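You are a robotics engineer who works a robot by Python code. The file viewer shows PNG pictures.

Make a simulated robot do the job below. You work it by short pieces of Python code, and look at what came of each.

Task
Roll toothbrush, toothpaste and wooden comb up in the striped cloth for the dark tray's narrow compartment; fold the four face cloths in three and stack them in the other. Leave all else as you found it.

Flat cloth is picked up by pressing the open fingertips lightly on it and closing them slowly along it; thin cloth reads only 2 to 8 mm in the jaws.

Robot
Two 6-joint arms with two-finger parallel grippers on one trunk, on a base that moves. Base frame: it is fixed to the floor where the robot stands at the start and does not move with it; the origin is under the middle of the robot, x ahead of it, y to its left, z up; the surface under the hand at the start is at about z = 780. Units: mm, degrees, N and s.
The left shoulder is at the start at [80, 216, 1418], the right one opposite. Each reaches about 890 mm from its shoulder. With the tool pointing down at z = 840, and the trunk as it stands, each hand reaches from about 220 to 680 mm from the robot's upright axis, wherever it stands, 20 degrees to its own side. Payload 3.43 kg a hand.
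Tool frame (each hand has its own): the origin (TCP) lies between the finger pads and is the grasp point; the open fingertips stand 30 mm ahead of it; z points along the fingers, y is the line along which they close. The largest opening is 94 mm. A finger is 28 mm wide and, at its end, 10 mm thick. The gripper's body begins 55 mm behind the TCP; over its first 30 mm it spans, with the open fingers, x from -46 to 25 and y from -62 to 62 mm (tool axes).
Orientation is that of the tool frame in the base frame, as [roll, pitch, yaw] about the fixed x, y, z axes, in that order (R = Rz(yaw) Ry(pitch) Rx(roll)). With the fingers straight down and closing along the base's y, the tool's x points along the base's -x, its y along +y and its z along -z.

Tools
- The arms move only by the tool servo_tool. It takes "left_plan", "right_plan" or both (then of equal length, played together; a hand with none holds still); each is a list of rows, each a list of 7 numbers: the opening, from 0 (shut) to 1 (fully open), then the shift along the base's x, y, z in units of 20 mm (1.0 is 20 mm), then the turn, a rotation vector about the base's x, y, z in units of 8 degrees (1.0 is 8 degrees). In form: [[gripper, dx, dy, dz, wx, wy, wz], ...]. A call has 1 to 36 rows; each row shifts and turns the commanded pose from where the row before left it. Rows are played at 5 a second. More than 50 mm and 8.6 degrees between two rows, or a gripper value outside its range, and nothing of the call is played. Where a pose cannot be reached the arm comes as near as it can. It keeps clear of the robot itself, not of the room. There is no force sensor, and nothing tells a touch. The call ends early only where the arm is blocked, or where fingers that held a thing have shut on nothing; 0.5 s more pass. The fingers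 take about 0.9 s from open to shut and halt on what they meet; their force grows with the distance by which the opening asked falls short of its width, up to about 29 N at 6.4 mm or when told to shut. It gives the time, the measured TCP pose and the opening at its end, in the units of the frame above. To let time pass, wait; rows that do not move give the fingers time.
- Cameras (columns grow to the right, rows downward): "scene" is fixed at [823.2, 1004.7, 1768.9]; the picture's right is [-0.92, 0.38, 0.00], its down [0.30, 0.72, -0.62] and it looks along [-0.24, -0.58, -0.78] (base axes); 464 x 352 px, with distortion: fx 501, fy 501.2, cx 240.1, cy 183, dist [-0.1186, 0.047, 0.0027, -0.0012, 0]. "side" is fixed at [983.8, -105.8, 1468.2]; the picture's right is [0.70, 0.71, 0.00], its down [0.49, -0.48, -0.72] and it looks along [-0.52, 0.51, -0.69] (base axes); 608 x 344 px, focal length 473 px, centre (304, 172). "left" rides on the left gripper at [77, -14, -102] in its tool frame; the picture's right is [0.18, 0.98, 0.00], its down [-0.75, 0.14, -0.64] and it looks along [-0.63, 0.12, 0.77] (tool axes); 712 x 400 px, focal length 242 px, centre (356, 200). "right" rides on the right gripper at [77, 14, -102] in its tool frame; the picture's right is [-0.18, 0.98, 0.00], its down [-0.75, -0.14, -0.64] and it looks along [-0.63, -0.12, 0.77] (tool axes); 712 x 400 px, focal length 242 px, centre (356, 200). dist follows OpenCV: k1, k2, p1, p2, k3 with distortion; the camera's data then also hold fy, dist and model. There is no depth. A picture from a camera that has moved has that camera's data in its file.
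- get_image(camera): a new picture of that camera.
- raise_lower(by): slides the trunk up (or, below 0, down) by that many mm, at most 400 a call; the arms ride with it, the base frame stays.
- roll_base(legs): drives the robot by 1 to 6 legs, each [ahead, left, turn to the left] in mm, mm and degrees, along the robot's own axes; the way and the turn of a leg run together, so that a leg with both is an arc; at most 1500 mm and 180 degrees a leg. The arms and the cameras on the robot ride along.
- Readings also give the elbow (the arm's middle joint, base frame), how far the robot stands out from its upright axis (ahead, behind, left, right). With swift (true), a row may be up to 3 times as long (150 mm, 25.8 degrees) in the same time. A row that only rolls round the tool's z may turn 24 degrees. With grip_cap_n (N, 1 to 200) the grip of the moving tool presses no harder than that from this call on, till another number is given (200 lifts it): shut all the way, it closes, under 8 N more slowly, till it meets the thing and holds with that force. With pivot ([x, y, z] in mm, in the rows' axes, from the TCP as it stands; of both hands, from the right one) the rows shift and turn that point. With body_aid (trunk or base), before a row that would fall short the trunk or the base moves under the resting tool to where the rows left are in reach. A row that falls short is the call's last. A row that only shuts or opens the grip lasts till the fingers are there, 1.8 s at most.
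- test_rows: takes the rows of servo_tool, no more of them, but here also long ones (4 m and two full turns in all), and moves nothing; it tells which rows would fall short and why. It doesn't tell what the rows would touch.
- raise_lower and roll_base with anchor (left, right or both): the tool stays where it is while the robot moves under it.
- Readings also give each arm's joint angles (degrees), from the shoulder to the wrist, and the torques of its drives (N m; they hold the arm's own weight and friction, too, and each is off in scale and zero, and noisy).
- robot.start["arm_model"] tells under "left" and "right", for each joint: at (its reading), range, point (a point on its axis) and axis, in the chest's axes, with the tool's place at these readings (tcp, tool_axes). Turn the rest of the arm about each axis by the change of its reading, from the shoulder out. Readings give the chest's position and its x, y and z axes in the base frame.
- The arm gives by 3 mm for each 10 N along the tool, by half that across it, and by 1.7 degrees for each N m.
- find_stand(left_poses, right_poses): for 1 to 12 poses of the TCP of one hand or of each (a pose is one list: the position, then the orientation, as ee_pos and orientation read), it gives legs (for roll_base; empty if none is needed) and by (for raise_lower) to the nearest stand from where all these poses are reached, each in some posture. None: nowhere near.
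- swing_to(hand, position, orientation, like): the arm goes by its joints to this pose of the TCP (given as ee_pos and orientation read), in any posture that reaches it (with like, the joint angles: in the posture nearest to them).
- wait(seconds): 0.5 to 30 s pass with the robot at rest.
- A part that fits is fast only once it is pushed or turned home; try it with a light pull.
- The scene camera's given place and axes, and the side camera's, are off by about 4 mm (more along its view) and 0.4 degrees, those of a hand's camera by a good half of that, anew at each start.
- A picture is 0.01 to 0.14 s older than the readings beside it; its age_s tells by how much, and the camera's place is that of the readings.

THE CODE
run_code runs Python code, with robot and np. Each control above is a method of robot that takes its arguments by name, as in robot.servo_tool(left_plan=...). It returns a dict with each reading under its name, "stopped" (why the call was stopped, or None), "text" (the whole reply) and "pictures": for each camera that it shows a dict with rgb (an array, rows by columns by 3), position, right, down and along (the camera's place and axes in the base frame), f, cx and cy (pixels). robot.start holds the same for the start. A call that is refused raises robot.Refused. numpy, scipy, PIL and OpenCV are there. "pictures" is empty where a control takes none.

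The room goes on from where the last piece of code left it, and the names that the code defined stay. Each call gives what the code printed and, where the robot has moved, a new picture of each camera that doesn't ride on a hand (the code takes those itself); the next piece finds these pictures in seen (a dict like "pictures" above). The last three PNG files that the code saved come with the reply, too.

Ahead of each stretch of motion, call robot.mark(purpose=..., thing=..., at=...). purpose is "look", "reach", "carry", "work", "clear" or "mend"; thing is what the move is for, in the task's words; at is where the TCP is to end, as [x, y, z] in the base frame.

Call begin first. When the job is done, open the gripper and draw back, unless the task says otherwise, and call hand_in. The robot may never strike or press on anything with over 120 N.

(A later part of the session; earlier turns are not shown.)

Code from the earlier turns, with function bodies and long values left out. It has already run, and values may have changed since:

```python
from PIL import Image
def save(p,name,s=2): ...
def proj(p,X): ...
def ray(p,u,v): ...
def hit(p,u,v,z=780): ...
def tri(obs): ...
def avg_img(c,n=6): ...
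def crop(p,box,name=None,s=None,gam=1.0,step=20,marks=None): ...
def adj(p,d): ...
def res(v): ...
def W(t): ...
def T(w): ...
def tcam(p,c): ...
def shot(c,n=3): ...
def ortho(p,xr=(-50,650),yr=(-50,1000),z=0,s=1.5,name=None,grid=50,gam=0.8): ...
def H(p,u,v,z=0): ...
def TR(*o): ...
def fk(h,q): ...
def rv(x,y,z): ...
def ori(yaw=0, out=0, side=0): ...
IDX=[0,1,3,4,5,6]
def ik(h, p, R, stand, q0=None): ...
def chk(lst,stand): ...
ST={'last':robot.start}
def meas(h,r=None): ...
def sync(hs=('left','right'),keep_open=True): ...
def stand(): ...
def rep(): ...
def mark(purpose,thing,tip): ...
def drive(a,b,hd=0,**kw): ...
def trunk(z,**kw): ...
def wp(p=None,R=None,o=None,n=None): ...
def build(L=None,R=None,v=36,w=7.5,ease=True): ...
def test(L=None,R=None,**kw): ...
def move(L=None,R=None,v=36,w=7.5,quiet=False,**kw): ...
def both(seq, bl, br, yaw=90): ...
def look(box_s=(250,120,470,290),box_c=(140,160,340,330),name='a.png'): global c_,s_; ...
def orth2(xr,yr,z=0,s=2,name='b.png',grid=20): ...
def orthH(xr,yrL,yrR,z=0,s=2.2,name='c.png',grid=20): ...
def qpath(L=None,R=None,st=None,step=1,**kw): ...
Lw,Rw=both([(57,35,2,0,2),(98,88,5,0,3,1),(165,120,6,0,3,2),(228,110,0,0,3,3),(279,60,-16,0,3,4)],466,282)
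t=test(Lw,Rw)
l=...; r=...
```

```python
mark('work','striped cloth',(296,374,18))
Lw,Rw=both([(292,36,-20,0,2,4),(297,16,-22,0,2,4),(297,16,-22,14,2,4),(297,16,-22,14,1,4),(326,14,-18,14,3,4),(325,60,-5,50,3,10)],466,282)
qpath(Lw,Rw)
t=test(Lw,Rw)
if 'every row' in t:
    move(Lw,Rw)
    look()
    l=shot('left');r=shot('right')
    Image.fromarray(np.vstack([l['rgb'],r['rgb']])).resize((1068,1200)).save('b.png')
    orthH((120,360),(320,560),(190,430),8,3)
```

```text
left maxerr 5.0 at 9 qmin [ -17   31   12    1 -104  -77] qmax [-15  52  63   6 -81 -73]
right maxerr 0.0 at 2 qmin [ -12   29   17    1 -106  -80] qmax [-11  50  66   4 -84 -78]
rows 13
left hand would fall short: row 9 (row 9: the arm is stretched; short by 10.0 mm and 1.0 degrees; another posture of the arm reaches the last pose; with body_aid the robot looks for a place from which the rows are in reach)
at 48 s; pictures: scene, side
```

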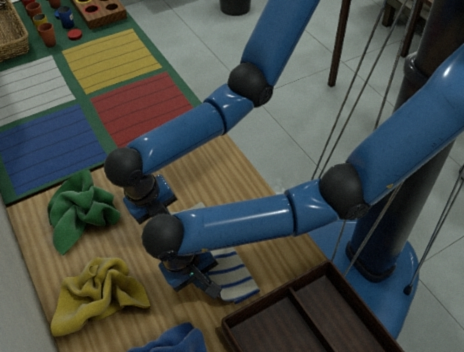

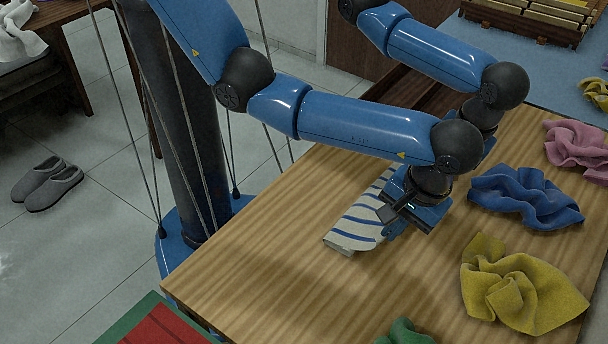

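```python
Lw,Rw=both([(292,36,-16,0,2,4),(297,12,-15,0,2,4),(297,12,-15,14,2,4),(297,12,-15,14,1,4),(326,6,-5,14,3,4),(320,50,0,40,2,10),(215,70,0,76,4,30)],466,282)
qpath(Lw,Rw)
t=test(Lw,Rw)
if 'every row' in t:
    move(Lw,Rw)
    look()
    l=shot('left');r=shot('right')
    Image.fromarray(np.vstack([l['rgb'],r['rgb']])).resize((1068,1200)).save('b.png')
    orthH((120,360),(320,560),(190,430),8,3)
```

```text
left maxerr 0.0 at 13 qmin [ -25   11   45    0 -105  -74] qmax [-16  35  95   5 -87 -65]
right maxerr 0.0 at 1 qmin [ -19    8   49    0 -106  -79] qmax [-11  33  98   3 -89 -71]
rows 16
every row is in reach
left tip [215.7 435.9  69.8] d [ 0.7 -0.1 -0.2] drot [ 0.  -0.2 -0. ] open 75.7 q [ -25   11   95    0 -105  -65]
right tip [214.9 311.6  69.4] d [-0.1 -0.4 -0.6] drot [-0.2 -0.1  0. ] open 76.4 q [ -19    8   98    0 -106  -71]
t 52.3 stopped None stand [-2.4580e+02  3.9630e+02 -1.0000e-01  1.3852e+03]
at 52 s; pictures: scene, side, a.png, b.png, c.png
```

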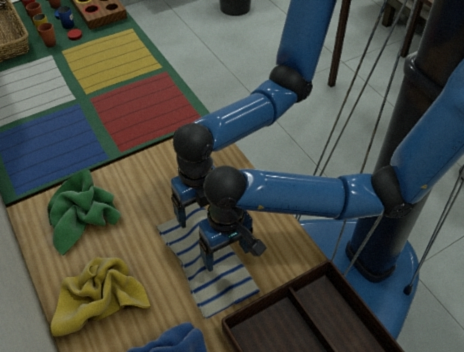

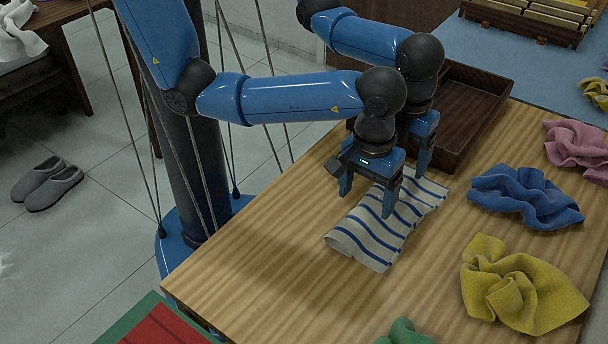

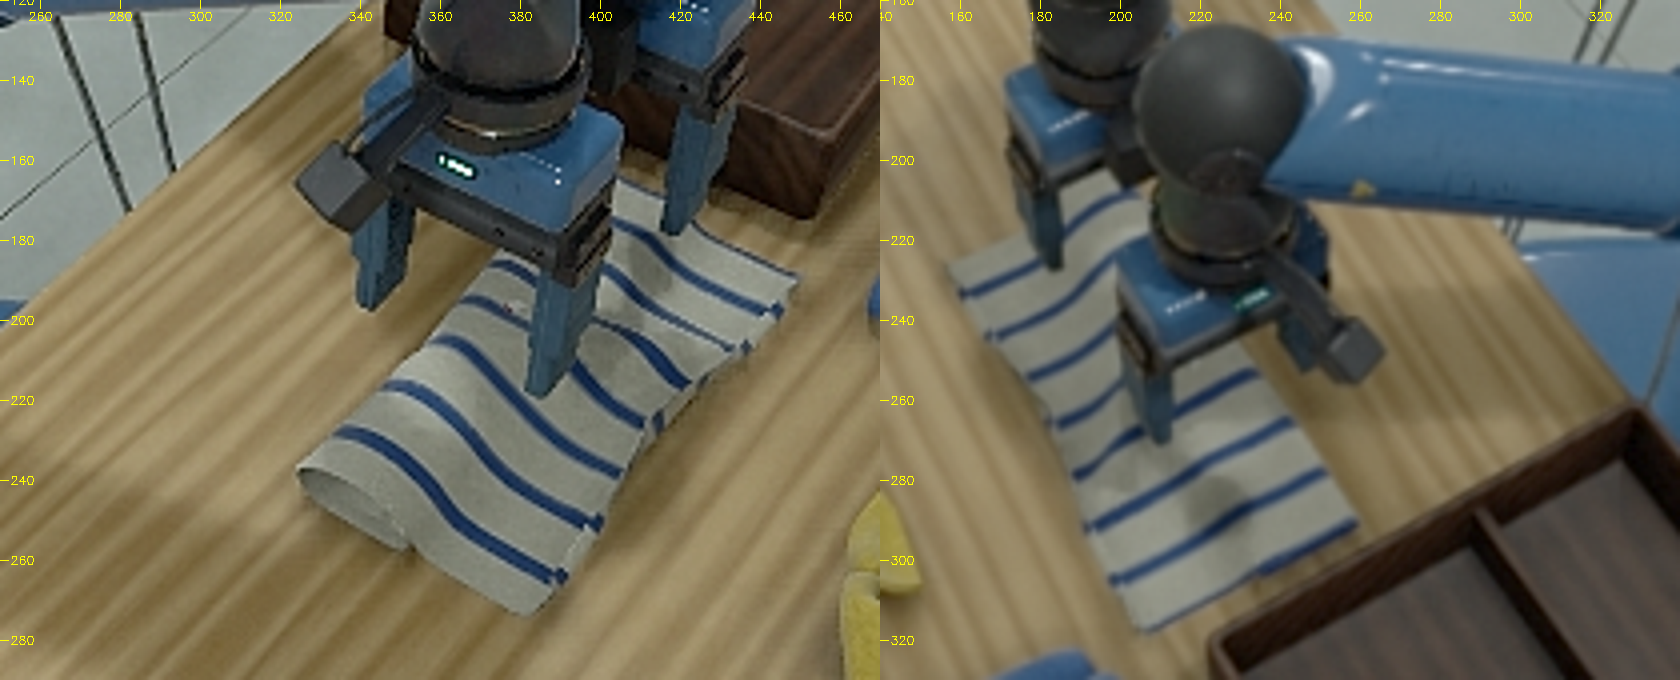

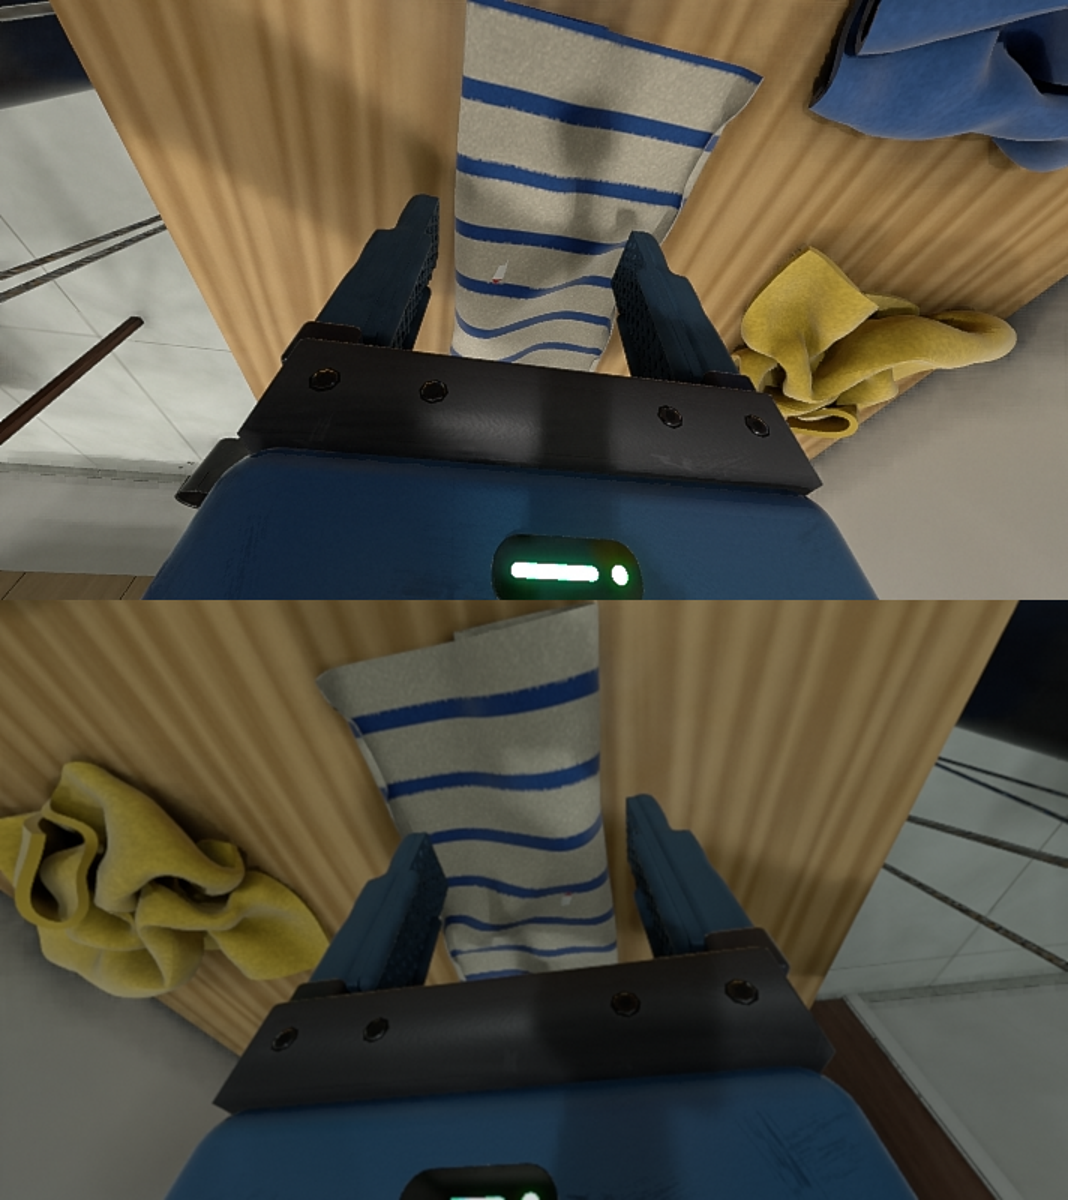

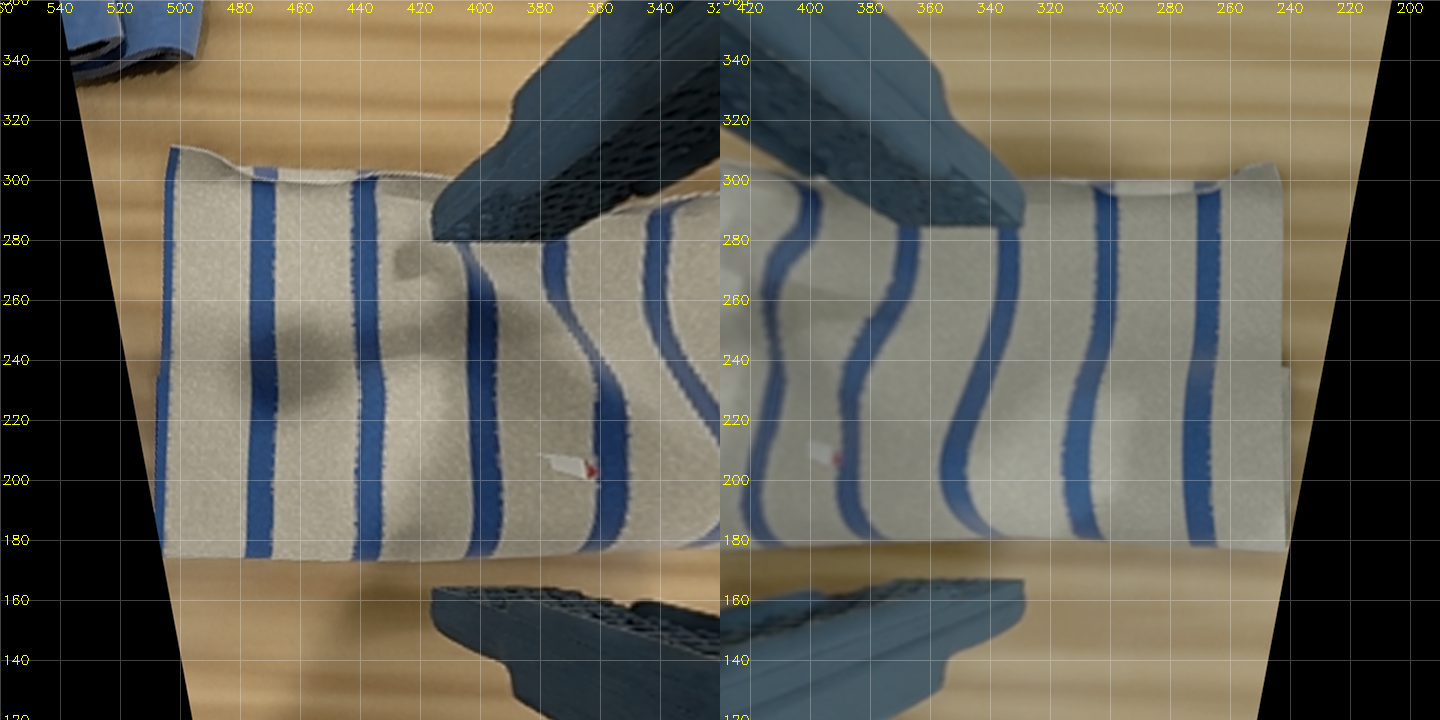

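```python
mark('reach','striped cloth roll',(207,374,2))
Lw,Rw=both([(208,25,0,78,2),(207,2,0,78,3)],435,313)
t=test(Lw,Rw)
move(Lw,Rw)
Lw,Rw=both([(207,2,0,0,1)],435,313)
move(Lw,Rw,grip_cap_n=7)
look()
l=shot('left');r=shot('right')
Image.fromarray(np.vstack([l['rgb'],r['rgb']])).resize((1068,1200)).save('b.png')
```

```text
rows 5
every row is in reach
left tip [207.3 434.6   2.5] d [ 0.3 -0.4  0.5] drot [ 0.1  0.  -0. ] open 78.8 q [-25   9  85   0 -94 -65]
right tip [206.2 312.3   1.5] d [-0.8 -0.7 -0.5] drot [-0.1 -0.1  0. ] open 76.4 q [-20   6  88   0 -94 -70]
t 53.7 stopped None stand [-2.4680e+02  3.9620e+02 -1.0000e-01  1.3852e+03]
left tip [207.4 434.5   2.8] d [ 0.4 -0.5  0.8] drot [ 0.1  0.2 -0.2] open 29.2 q [-25  10  84   0 -94 -65]
right tip [206.9 312.2   2.3] d [-0.1 -0.8  0.3] drot [-0.1 -0.1 -0.1] open 29.2 q [-19   6  88   0 -94 -70]
t 57.6 stopped None stand [-2.4730e+02  3.9630e+02 -1.0000e-01  1.3852e+03]
at 58 s; pictures: scene, side, a.png, b.png
```

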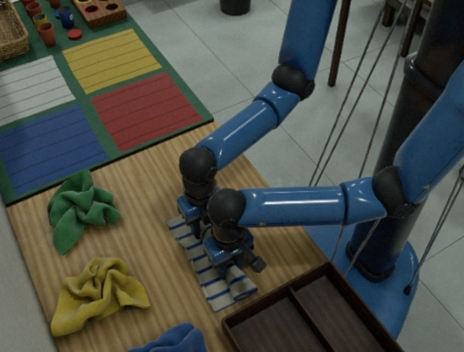

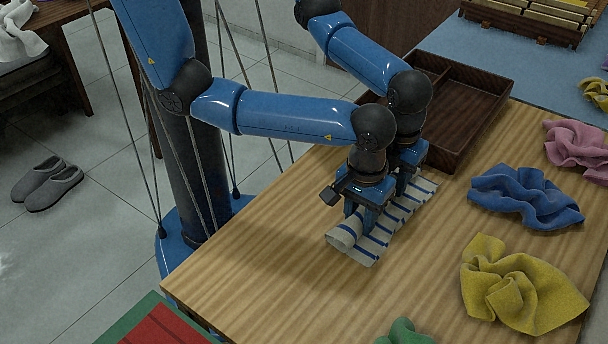

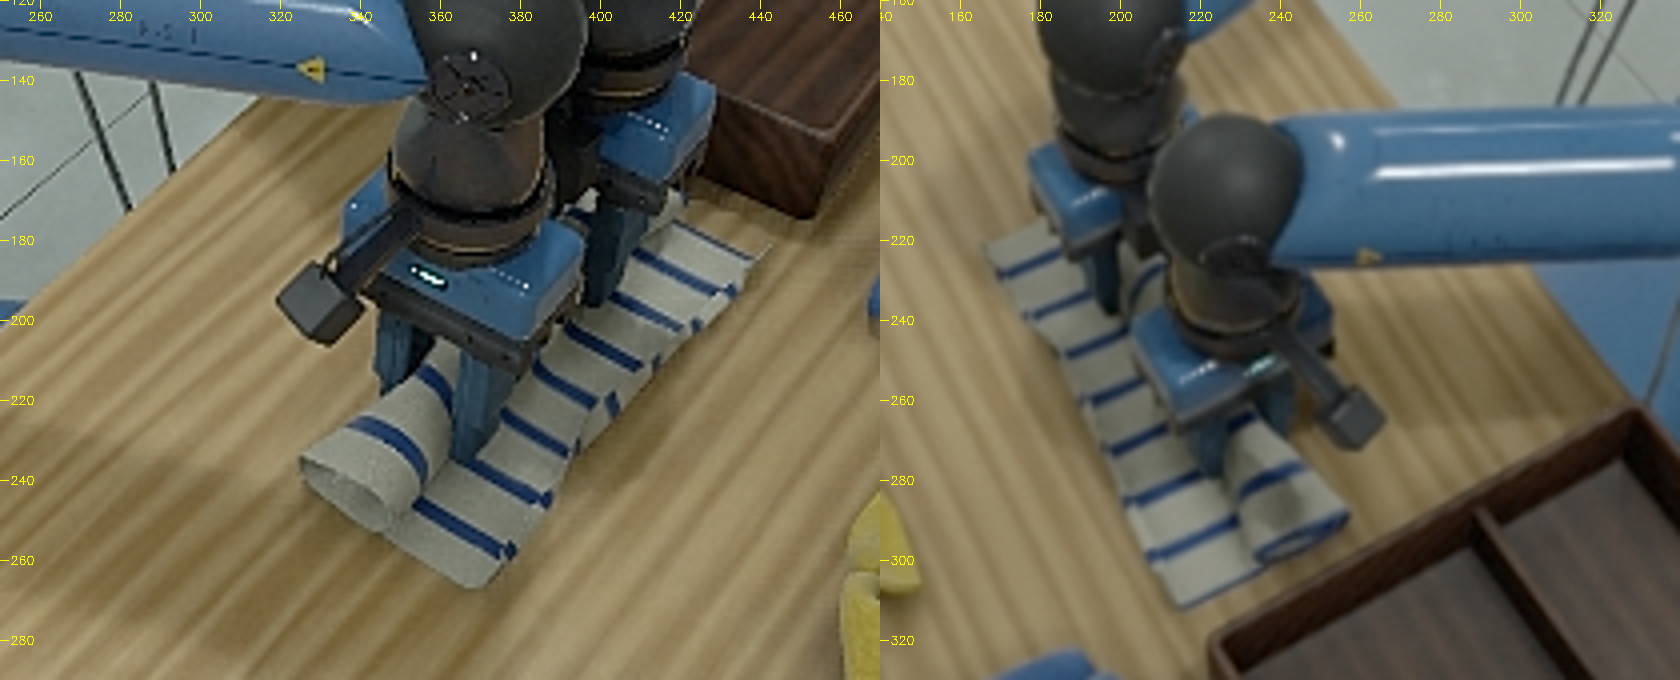

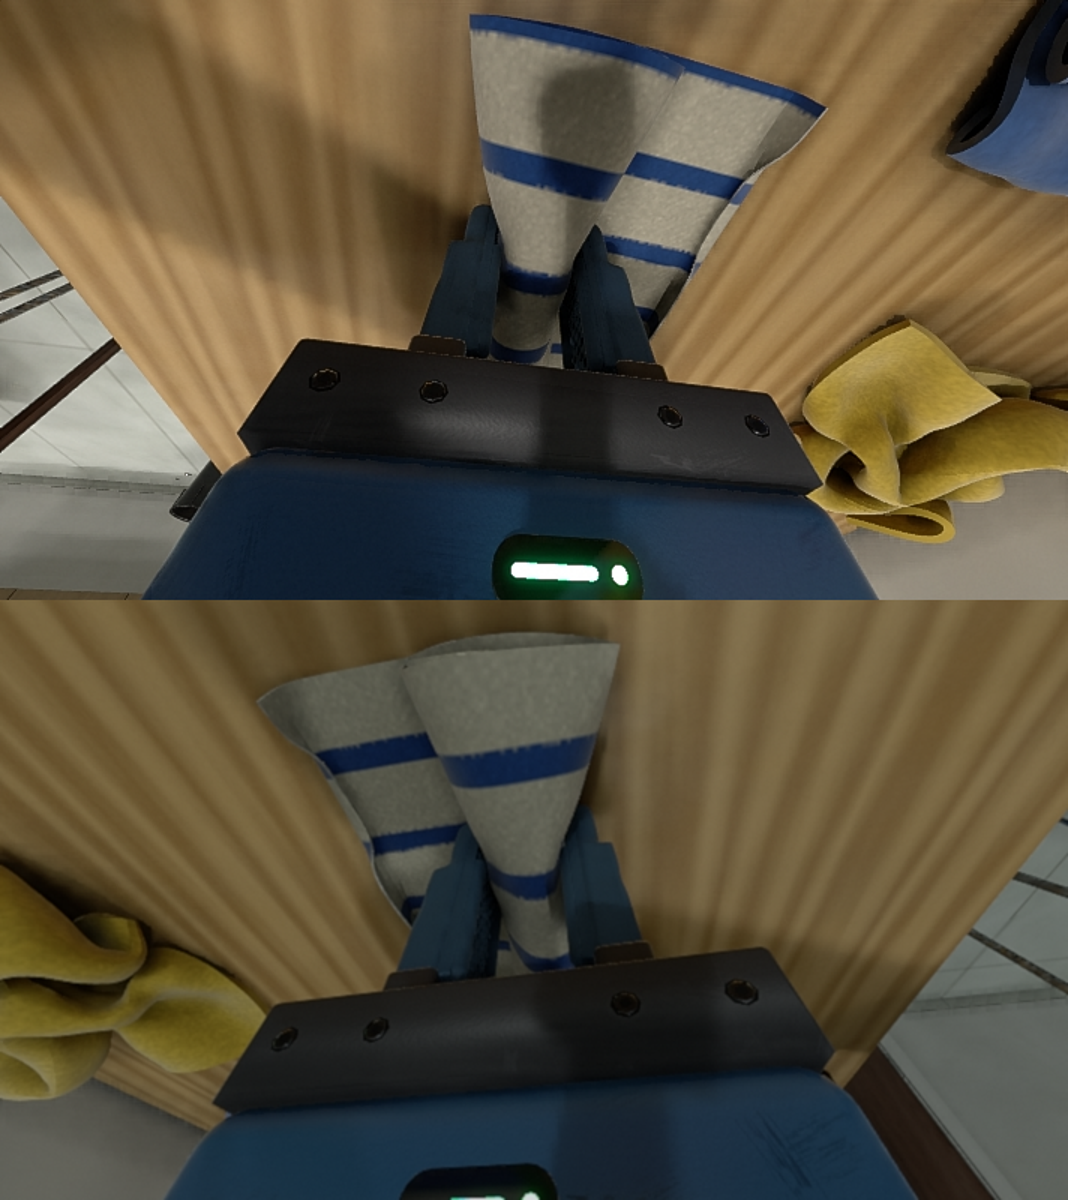

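```python
mark('work','striped cloth roll',(190,374,68))
Lw,Rw=both([(205,20,0,0,2),(190,68,-4,0,4)],435,313)
t=test(Lw,Rw)
move(Lw,Rw)
look()
l=shot('left');r=shot('right')
Image.fromarray(np.vstack([l['rgb'],r['rgb']])).resize((1068,1200)).save('b.png')
```

```text
rows 6
every row is in reach
STOPPED stopped in row 6 (left hand): the held thing left the tool; the commanded pose is now the measured one
t: 59.3
left_ee_pos: [623.6, 492.7, 870.9]
left_orientation: [-176.3, 0.0, 98.7]
left_opening: 10.1
left_joint angles: [-25.3, 9.8, 0.0, 94.3, 1.6, -107.4, -64.5]
left_joint torques: [-1.15, 11.09, -0.49, 7.91, -0.05, -0.2, 0.13]
left_elbow: [332.0, 584.0, 1035.0]
right_ee_pos: [641.1, 371.3, 870.5]
right_orientation: [176.6, -0.2, -81.3]
right_opening: 10.5
right_joint angles: [-19.5, 6.7, 0.0, 98.2, 1.0, -108.1, -70.0]
right_joint torques: [0.6, 8.58, 0.77, 8.65, 0.01, 0.02, -0.05]
right_elbow: [374.0, 223.0, 1030.0]
left joints allow a turn about the tool's z of: [100.0, -230.0]
right joint
left tip [193.2 435.2  60.5] d [0. 0. 0.] drot [0. 0. 0.] open 10.1 q [ -25   10   94    2 -107  -64]
right tip [192.1 312.4  60.1] d [0. 0. 0.] drot [0. 0. 0.] open 10.5 q [ -20    7   98    1 -108  -70]
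t 59.3 stopped stopped in row 6 (left hand): the held thing left the tool; the commanded pose is now the measured one stand [-2.4680e+02  3.9630e+02 -1.0000e-01  1.3852e+03]
Traceback (most recent call last):
  File "code27", line 5, in <module>
    move(Lw,Rw)
    ~~~~^^^^^^^
  File "code10", line 54, in move
    print('STOPPED',r['stopped']); print(r['text'][:600]); sync(list(out)); rep(); raise RuntimeError('stopped')
                                                                                   ^^^^^^^^^^^^^^^^^^^^^^^^^^^^^
RuntimeError: stopped
at 59 s; pictures: scene, side
```

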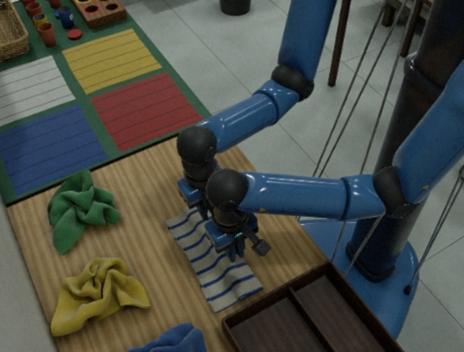

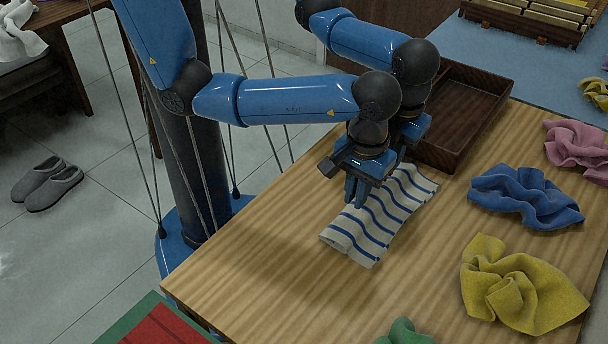

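```python
look()
l=shot('left');r=shot('right')
Image.fromarray(np.vstack([l['rgb'],r['rgb']])).resize((1424,1600)).save('b.png')
orthH((120,360),(320,560),(190,430),8,3)
```

```text
at 59 s; pictures: a.png, b.png, c.png
```

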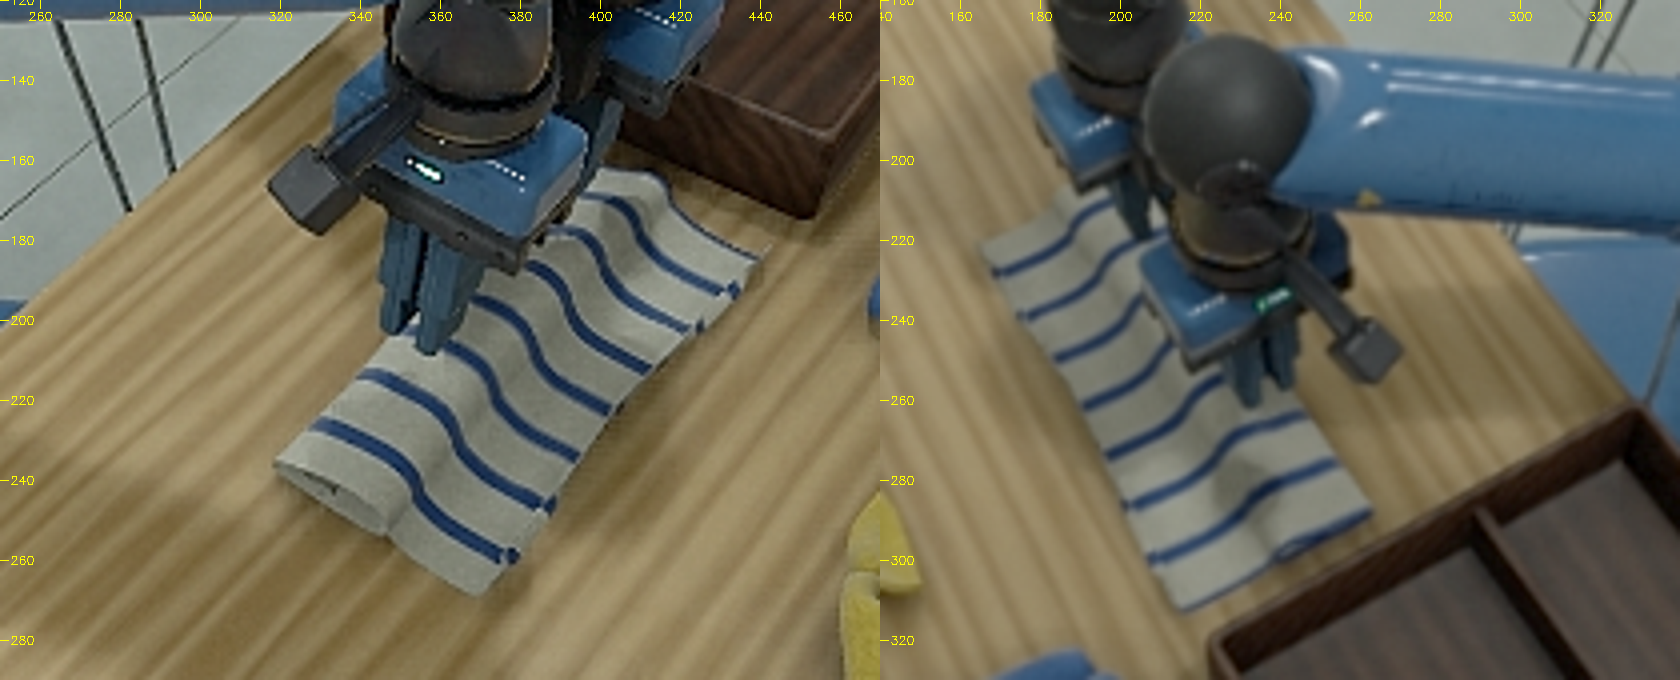

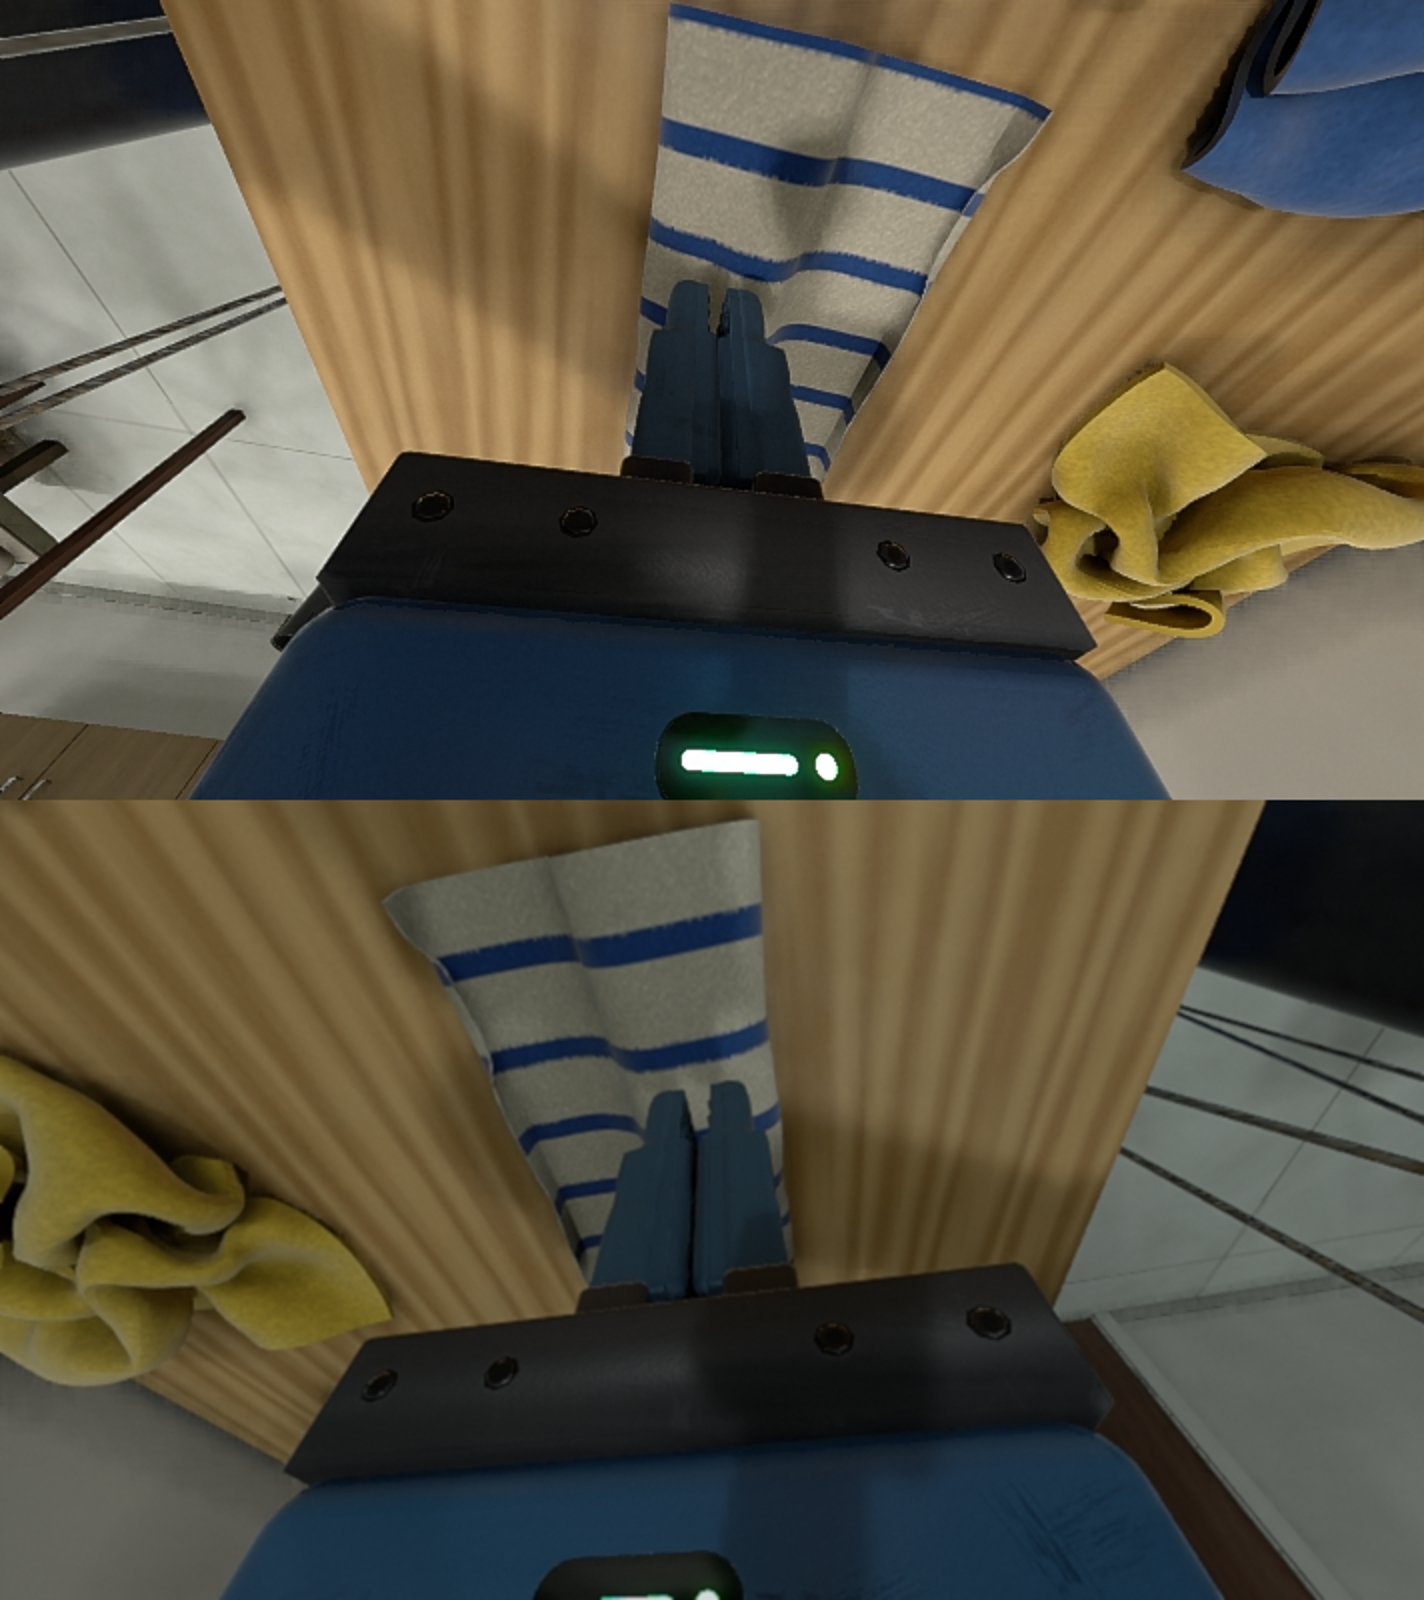

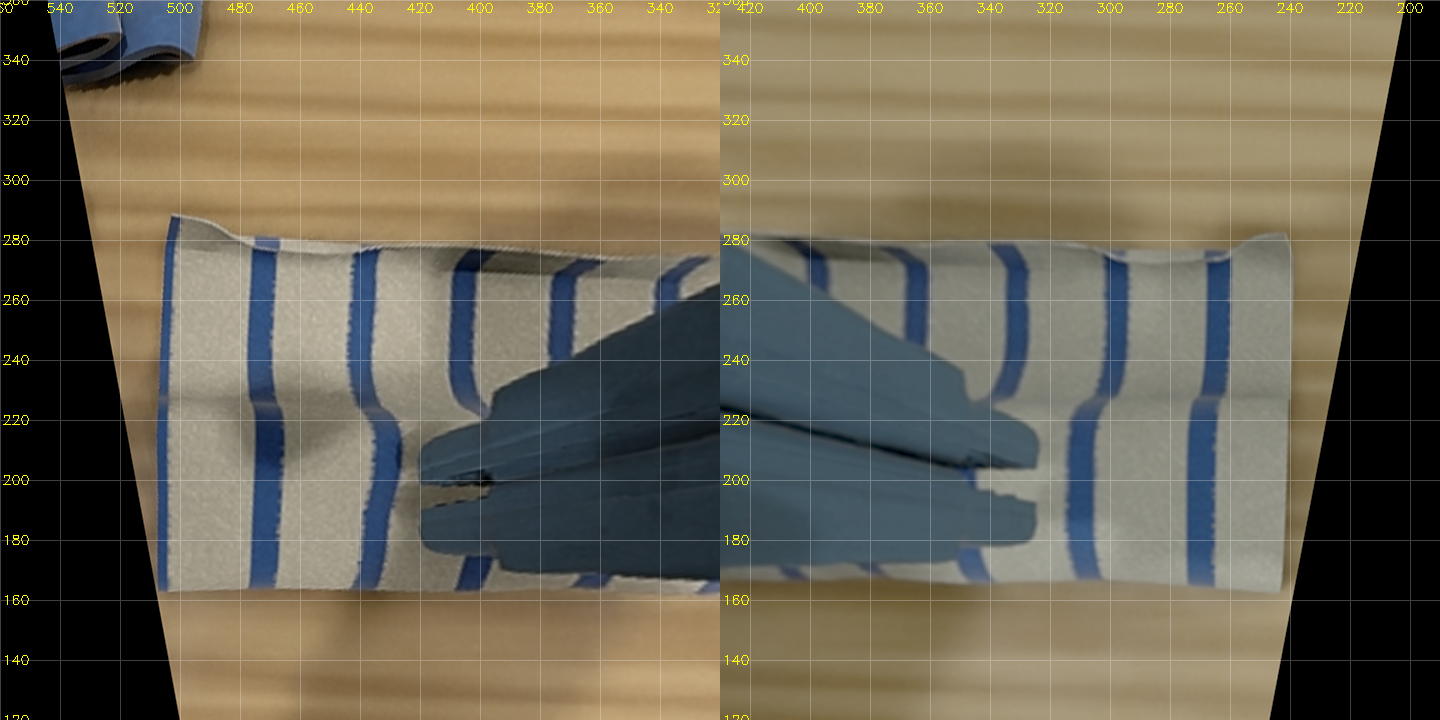

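```python
lst=[('sweepL','left',(-15,827,98),ori(-90)),('sweepR','right',(-15,605,98),ori(90)),
('downL','left',(75,827,38),ori(-90)),('downR','right',(75,605,38),ori(90)),
('wideL','left',(260,856,50),ori(-90)),('wideR','right',(260,576,50),ori(90)),
('green','right',(450,100,40),ori(0,25)),('pink','left',(450,800,40),ori(0,25))]
chk(lst,stand()); chk(lst,(-247,480,0,1385))
Lw,Rw=both([(100,140,0,0,3),(-15,140,0,0,3)],700,478)
Lw+= [wp((-15,827,70)),wp((60,827,66)),wp((75,827,8))]; Rw+=[wp((-15,605,70)),wp((60,605,66)),wp((75,605,8))]
test(Lw,Rw)
```

```text
stand (np.float64(-246.77385468955427), np.float64(396.3182113424246), -0.10000000000000142, 1385.2)
  sweepL         left  err   0.0 [  55  -14  121    0 -107 -145] elbow [-196  570  244]
  sweepR         right err   0.0 [ -70   16   88    0 -103  -20] elbow [-122  306  266]
  downL          left  err   0.0 [  42   -5  102    0  -97 -132] elbow [-164  614  241]
  downR          right err   0.0 [-60  22  67   0 -89 -30] elbow [-82 330 284]
  wideL          left  err   0.0 [  30   23   69    0  -91 -120] elbow [-16 698 285]
  wideR          right err   0.0 [-43  47  26   0 -73 -47] elbow [ 46 377 385]
  green          right err   0.0 [  9  34  45   4 -54 -10] elbow [ 63 146 325]
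  pink           left  err   0.0 [ 20  43  27  11 -47 -25] elbow [ 93 704 367]
stand (-247, 480, 0, 1385)
  sweepL         left  err   0.0 [  41  -24  129    0 -105 -131] elbow [-255  620  259]
  sweepR         right err   0.0 [ -66    3  104    0 -107  -24] elbow [-143  318  245]
  downL          left  err   0.0 [  28  -13  109    0  -97 -118] elbow [-206  674  243]
  downR          right err   0.0 [-55  10  85   0 -95 -35] elbow [-110  345  254]
  wideL          left  err   0.0 [  21   16   78    0  -94 -111] elbow [-39 744 267]
  wideR          right err   0.0 [-36  30  57   0 -87 -54] elbow [  6 390 310]
  green          right err   0.0 [ 17  40  34   9 -50 -22] elbow [ 82 187 351]
  pink           left  err   0.0 [ 11  35  43   6 -53 -14] elbow [ 67 742 329]
rows 24
left hand would fall short: row 4, 5, 6, 7, 16, 17, 18, 19 (row 4: joint 5 at its end (1 is at the shoulder); short by 25.0 mm and 0.0 degrees; another posture of the arm reaches the last pose; with body_aid the robot looks for a place from which the rows are in reach)
right hand would fall short: row 6, 7, 9, 11, 12, 14, 17, 18, 19 (row 6: joint 5 at its end (1 is at the shoulder); short by 8.0 mm and 0.0 degrees; no clear posture reaches the last pose from here; it does with the base 0.0 mm ahead and 200.0 to the left; with body_aid the robot looks for a place from which the rows are in reach)
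at 59 s; pictures: scene, side
```

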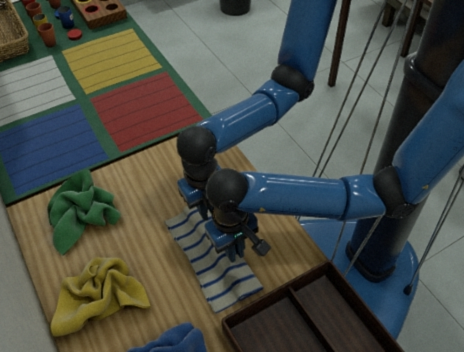

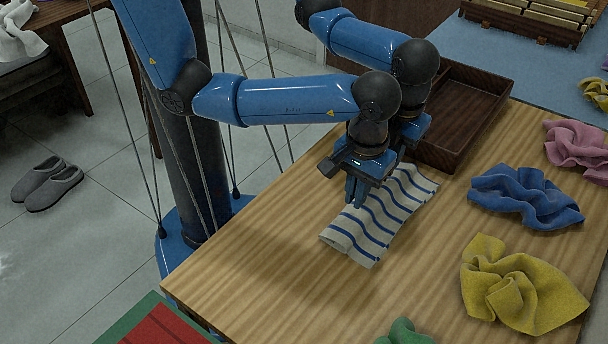

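```python
def pair(seq,half=45,lean=8):
    # seq: (a,b,z,out,open,n)
    L=[wp((a,b+half,z),ori(-90,out,-lean),o,n) for a,b,z,out,o,n in seq]
    R=[wp((a,b-half,z),ori(90,out,lean),o,n) for a,b,z,out,o,n in seq]
    return L,R
Lw,Rw=pair([(196,386,45,0,80,4),(196,386,15,0,80,2),(196,386,2.5,0,80,2)],half=44)
t=test(Lw,Rw)
if 'every row' in t:
    mark('mend','striped cloth roll',(196,386,2.5))
    move(Lw,Rw)
    move(*pair([(196,386,2.5,0,0,1),(196,386,2.5,0,0,2)],half=44),grip_cap_n=10)
    look()
    l=shot('left');r=shot('right')
    Image.fromarray(np.vstack([l['rgb'],r['rgb']])).resize((1068,1200)).save('b.png')
```

```text
rows 8
every row is in reach
left tip [195.7 431.3   2.5] d [-0.3  1.3 -0. ] drot [ 0.1  0.  -0. ] open 79.6 q [-22   6  89   7 -91 -67]
right tip [196.3 342.1   2.7] d [0.3 0.1 0.2] drot [ 0.1 -0.2  0.2] open 80.0 q [-19   4  90   8 -92 -70]
t 62.2 stopped None stand [-2.4700e+02  3.9620e+02 -1.0000e-01  1.3852e+03]
left tip [195.9 431.    3.5] d [-0.1  1.   1. ] drot [ 0.1  0.2 -0. ] open 28.5 q [-22   6  89   7 -92 -67]
right tip [195.9 342.1   3.2] d [-0.1  0.1  0.7] drot [-0.1 -0.3  0.1] open 37.4 q [-20   4  90   7 -92 -70]
t 66.7 stopped None stand [-2.4740e+02  3.9630e+02 -1.0000e-01  1.3852e+03]
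at 67 s; pictures: scene, side, a.png, b.png
```

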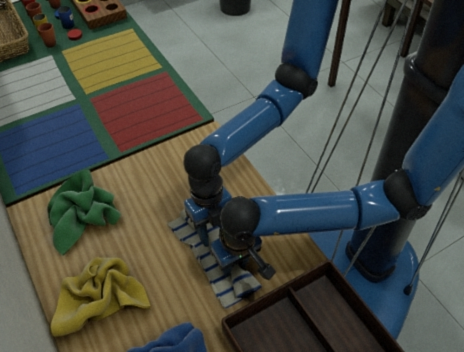

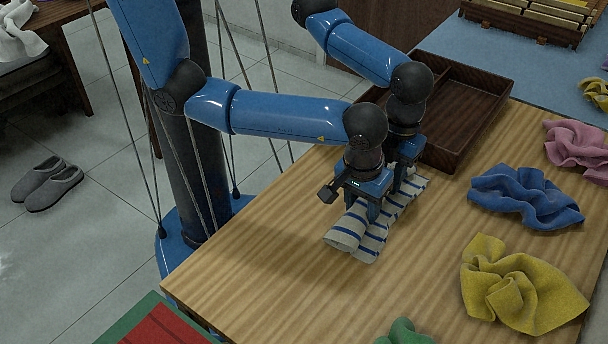

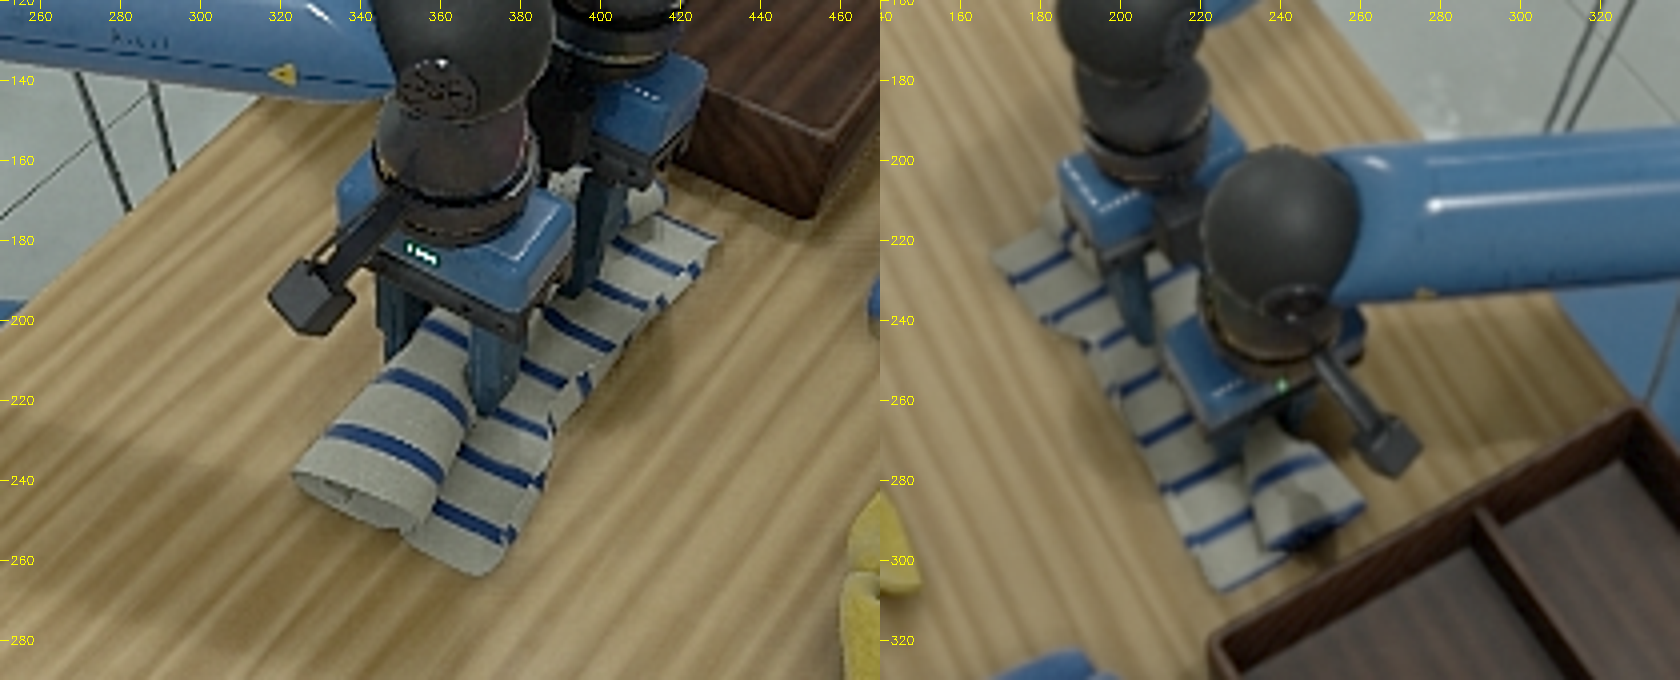

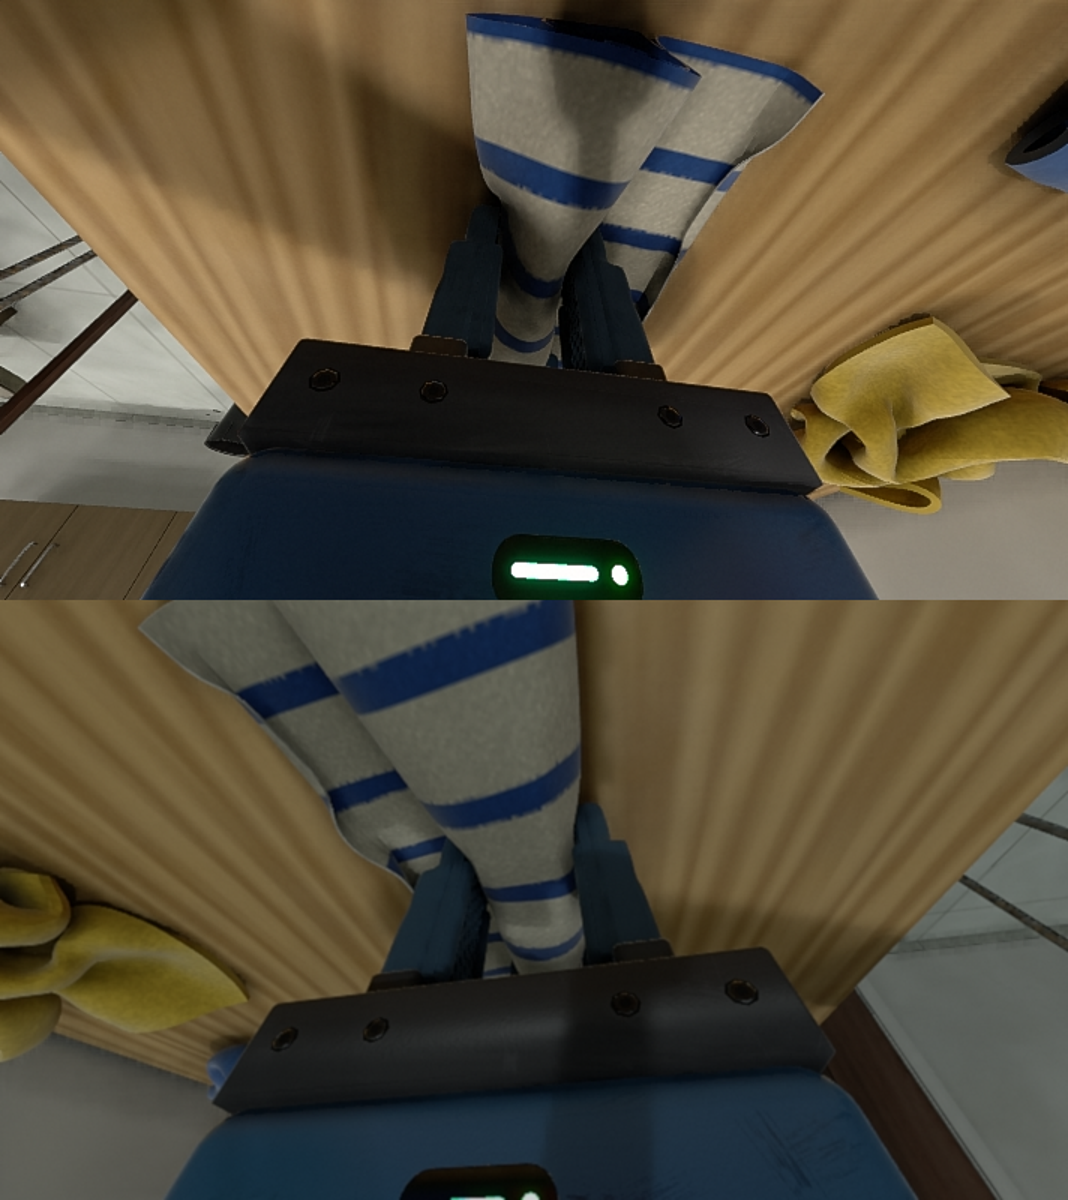

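```python
mark('carry','striped cloth roll',(196,386,70))
try:
    move(*pair([(196,386,12,0,0,3),(194,386,30,0,0,3)],half=44))
except RuntimeError: pass
look()
l=shot('left');r=shot('right')
Image.fromarray(np.vstack([l['rgb'],r['rgb']])).resize((1068,1200)).save('b.png')
```

```text
left tip [194.3 431.3  30. ] d [ 0.3  1.3 -0. ] drot [-0.1  0.1 -0. ] open 27.7 q [-22   6  94   8 -96 -67]
right tip [194.6 342.4  30.2] d [0.6 0.4 0.2] drot [ 0.1  0.2 -0.2] open 36.7 q [-20   4  95   8 -97 -69]
t 69.5 stopped None stand [-2.4700e+02  3.9620e+02 -1.0000e-01  1.3852e+03]
at 70 s; pictures: scene, side, a.png, b.png
```

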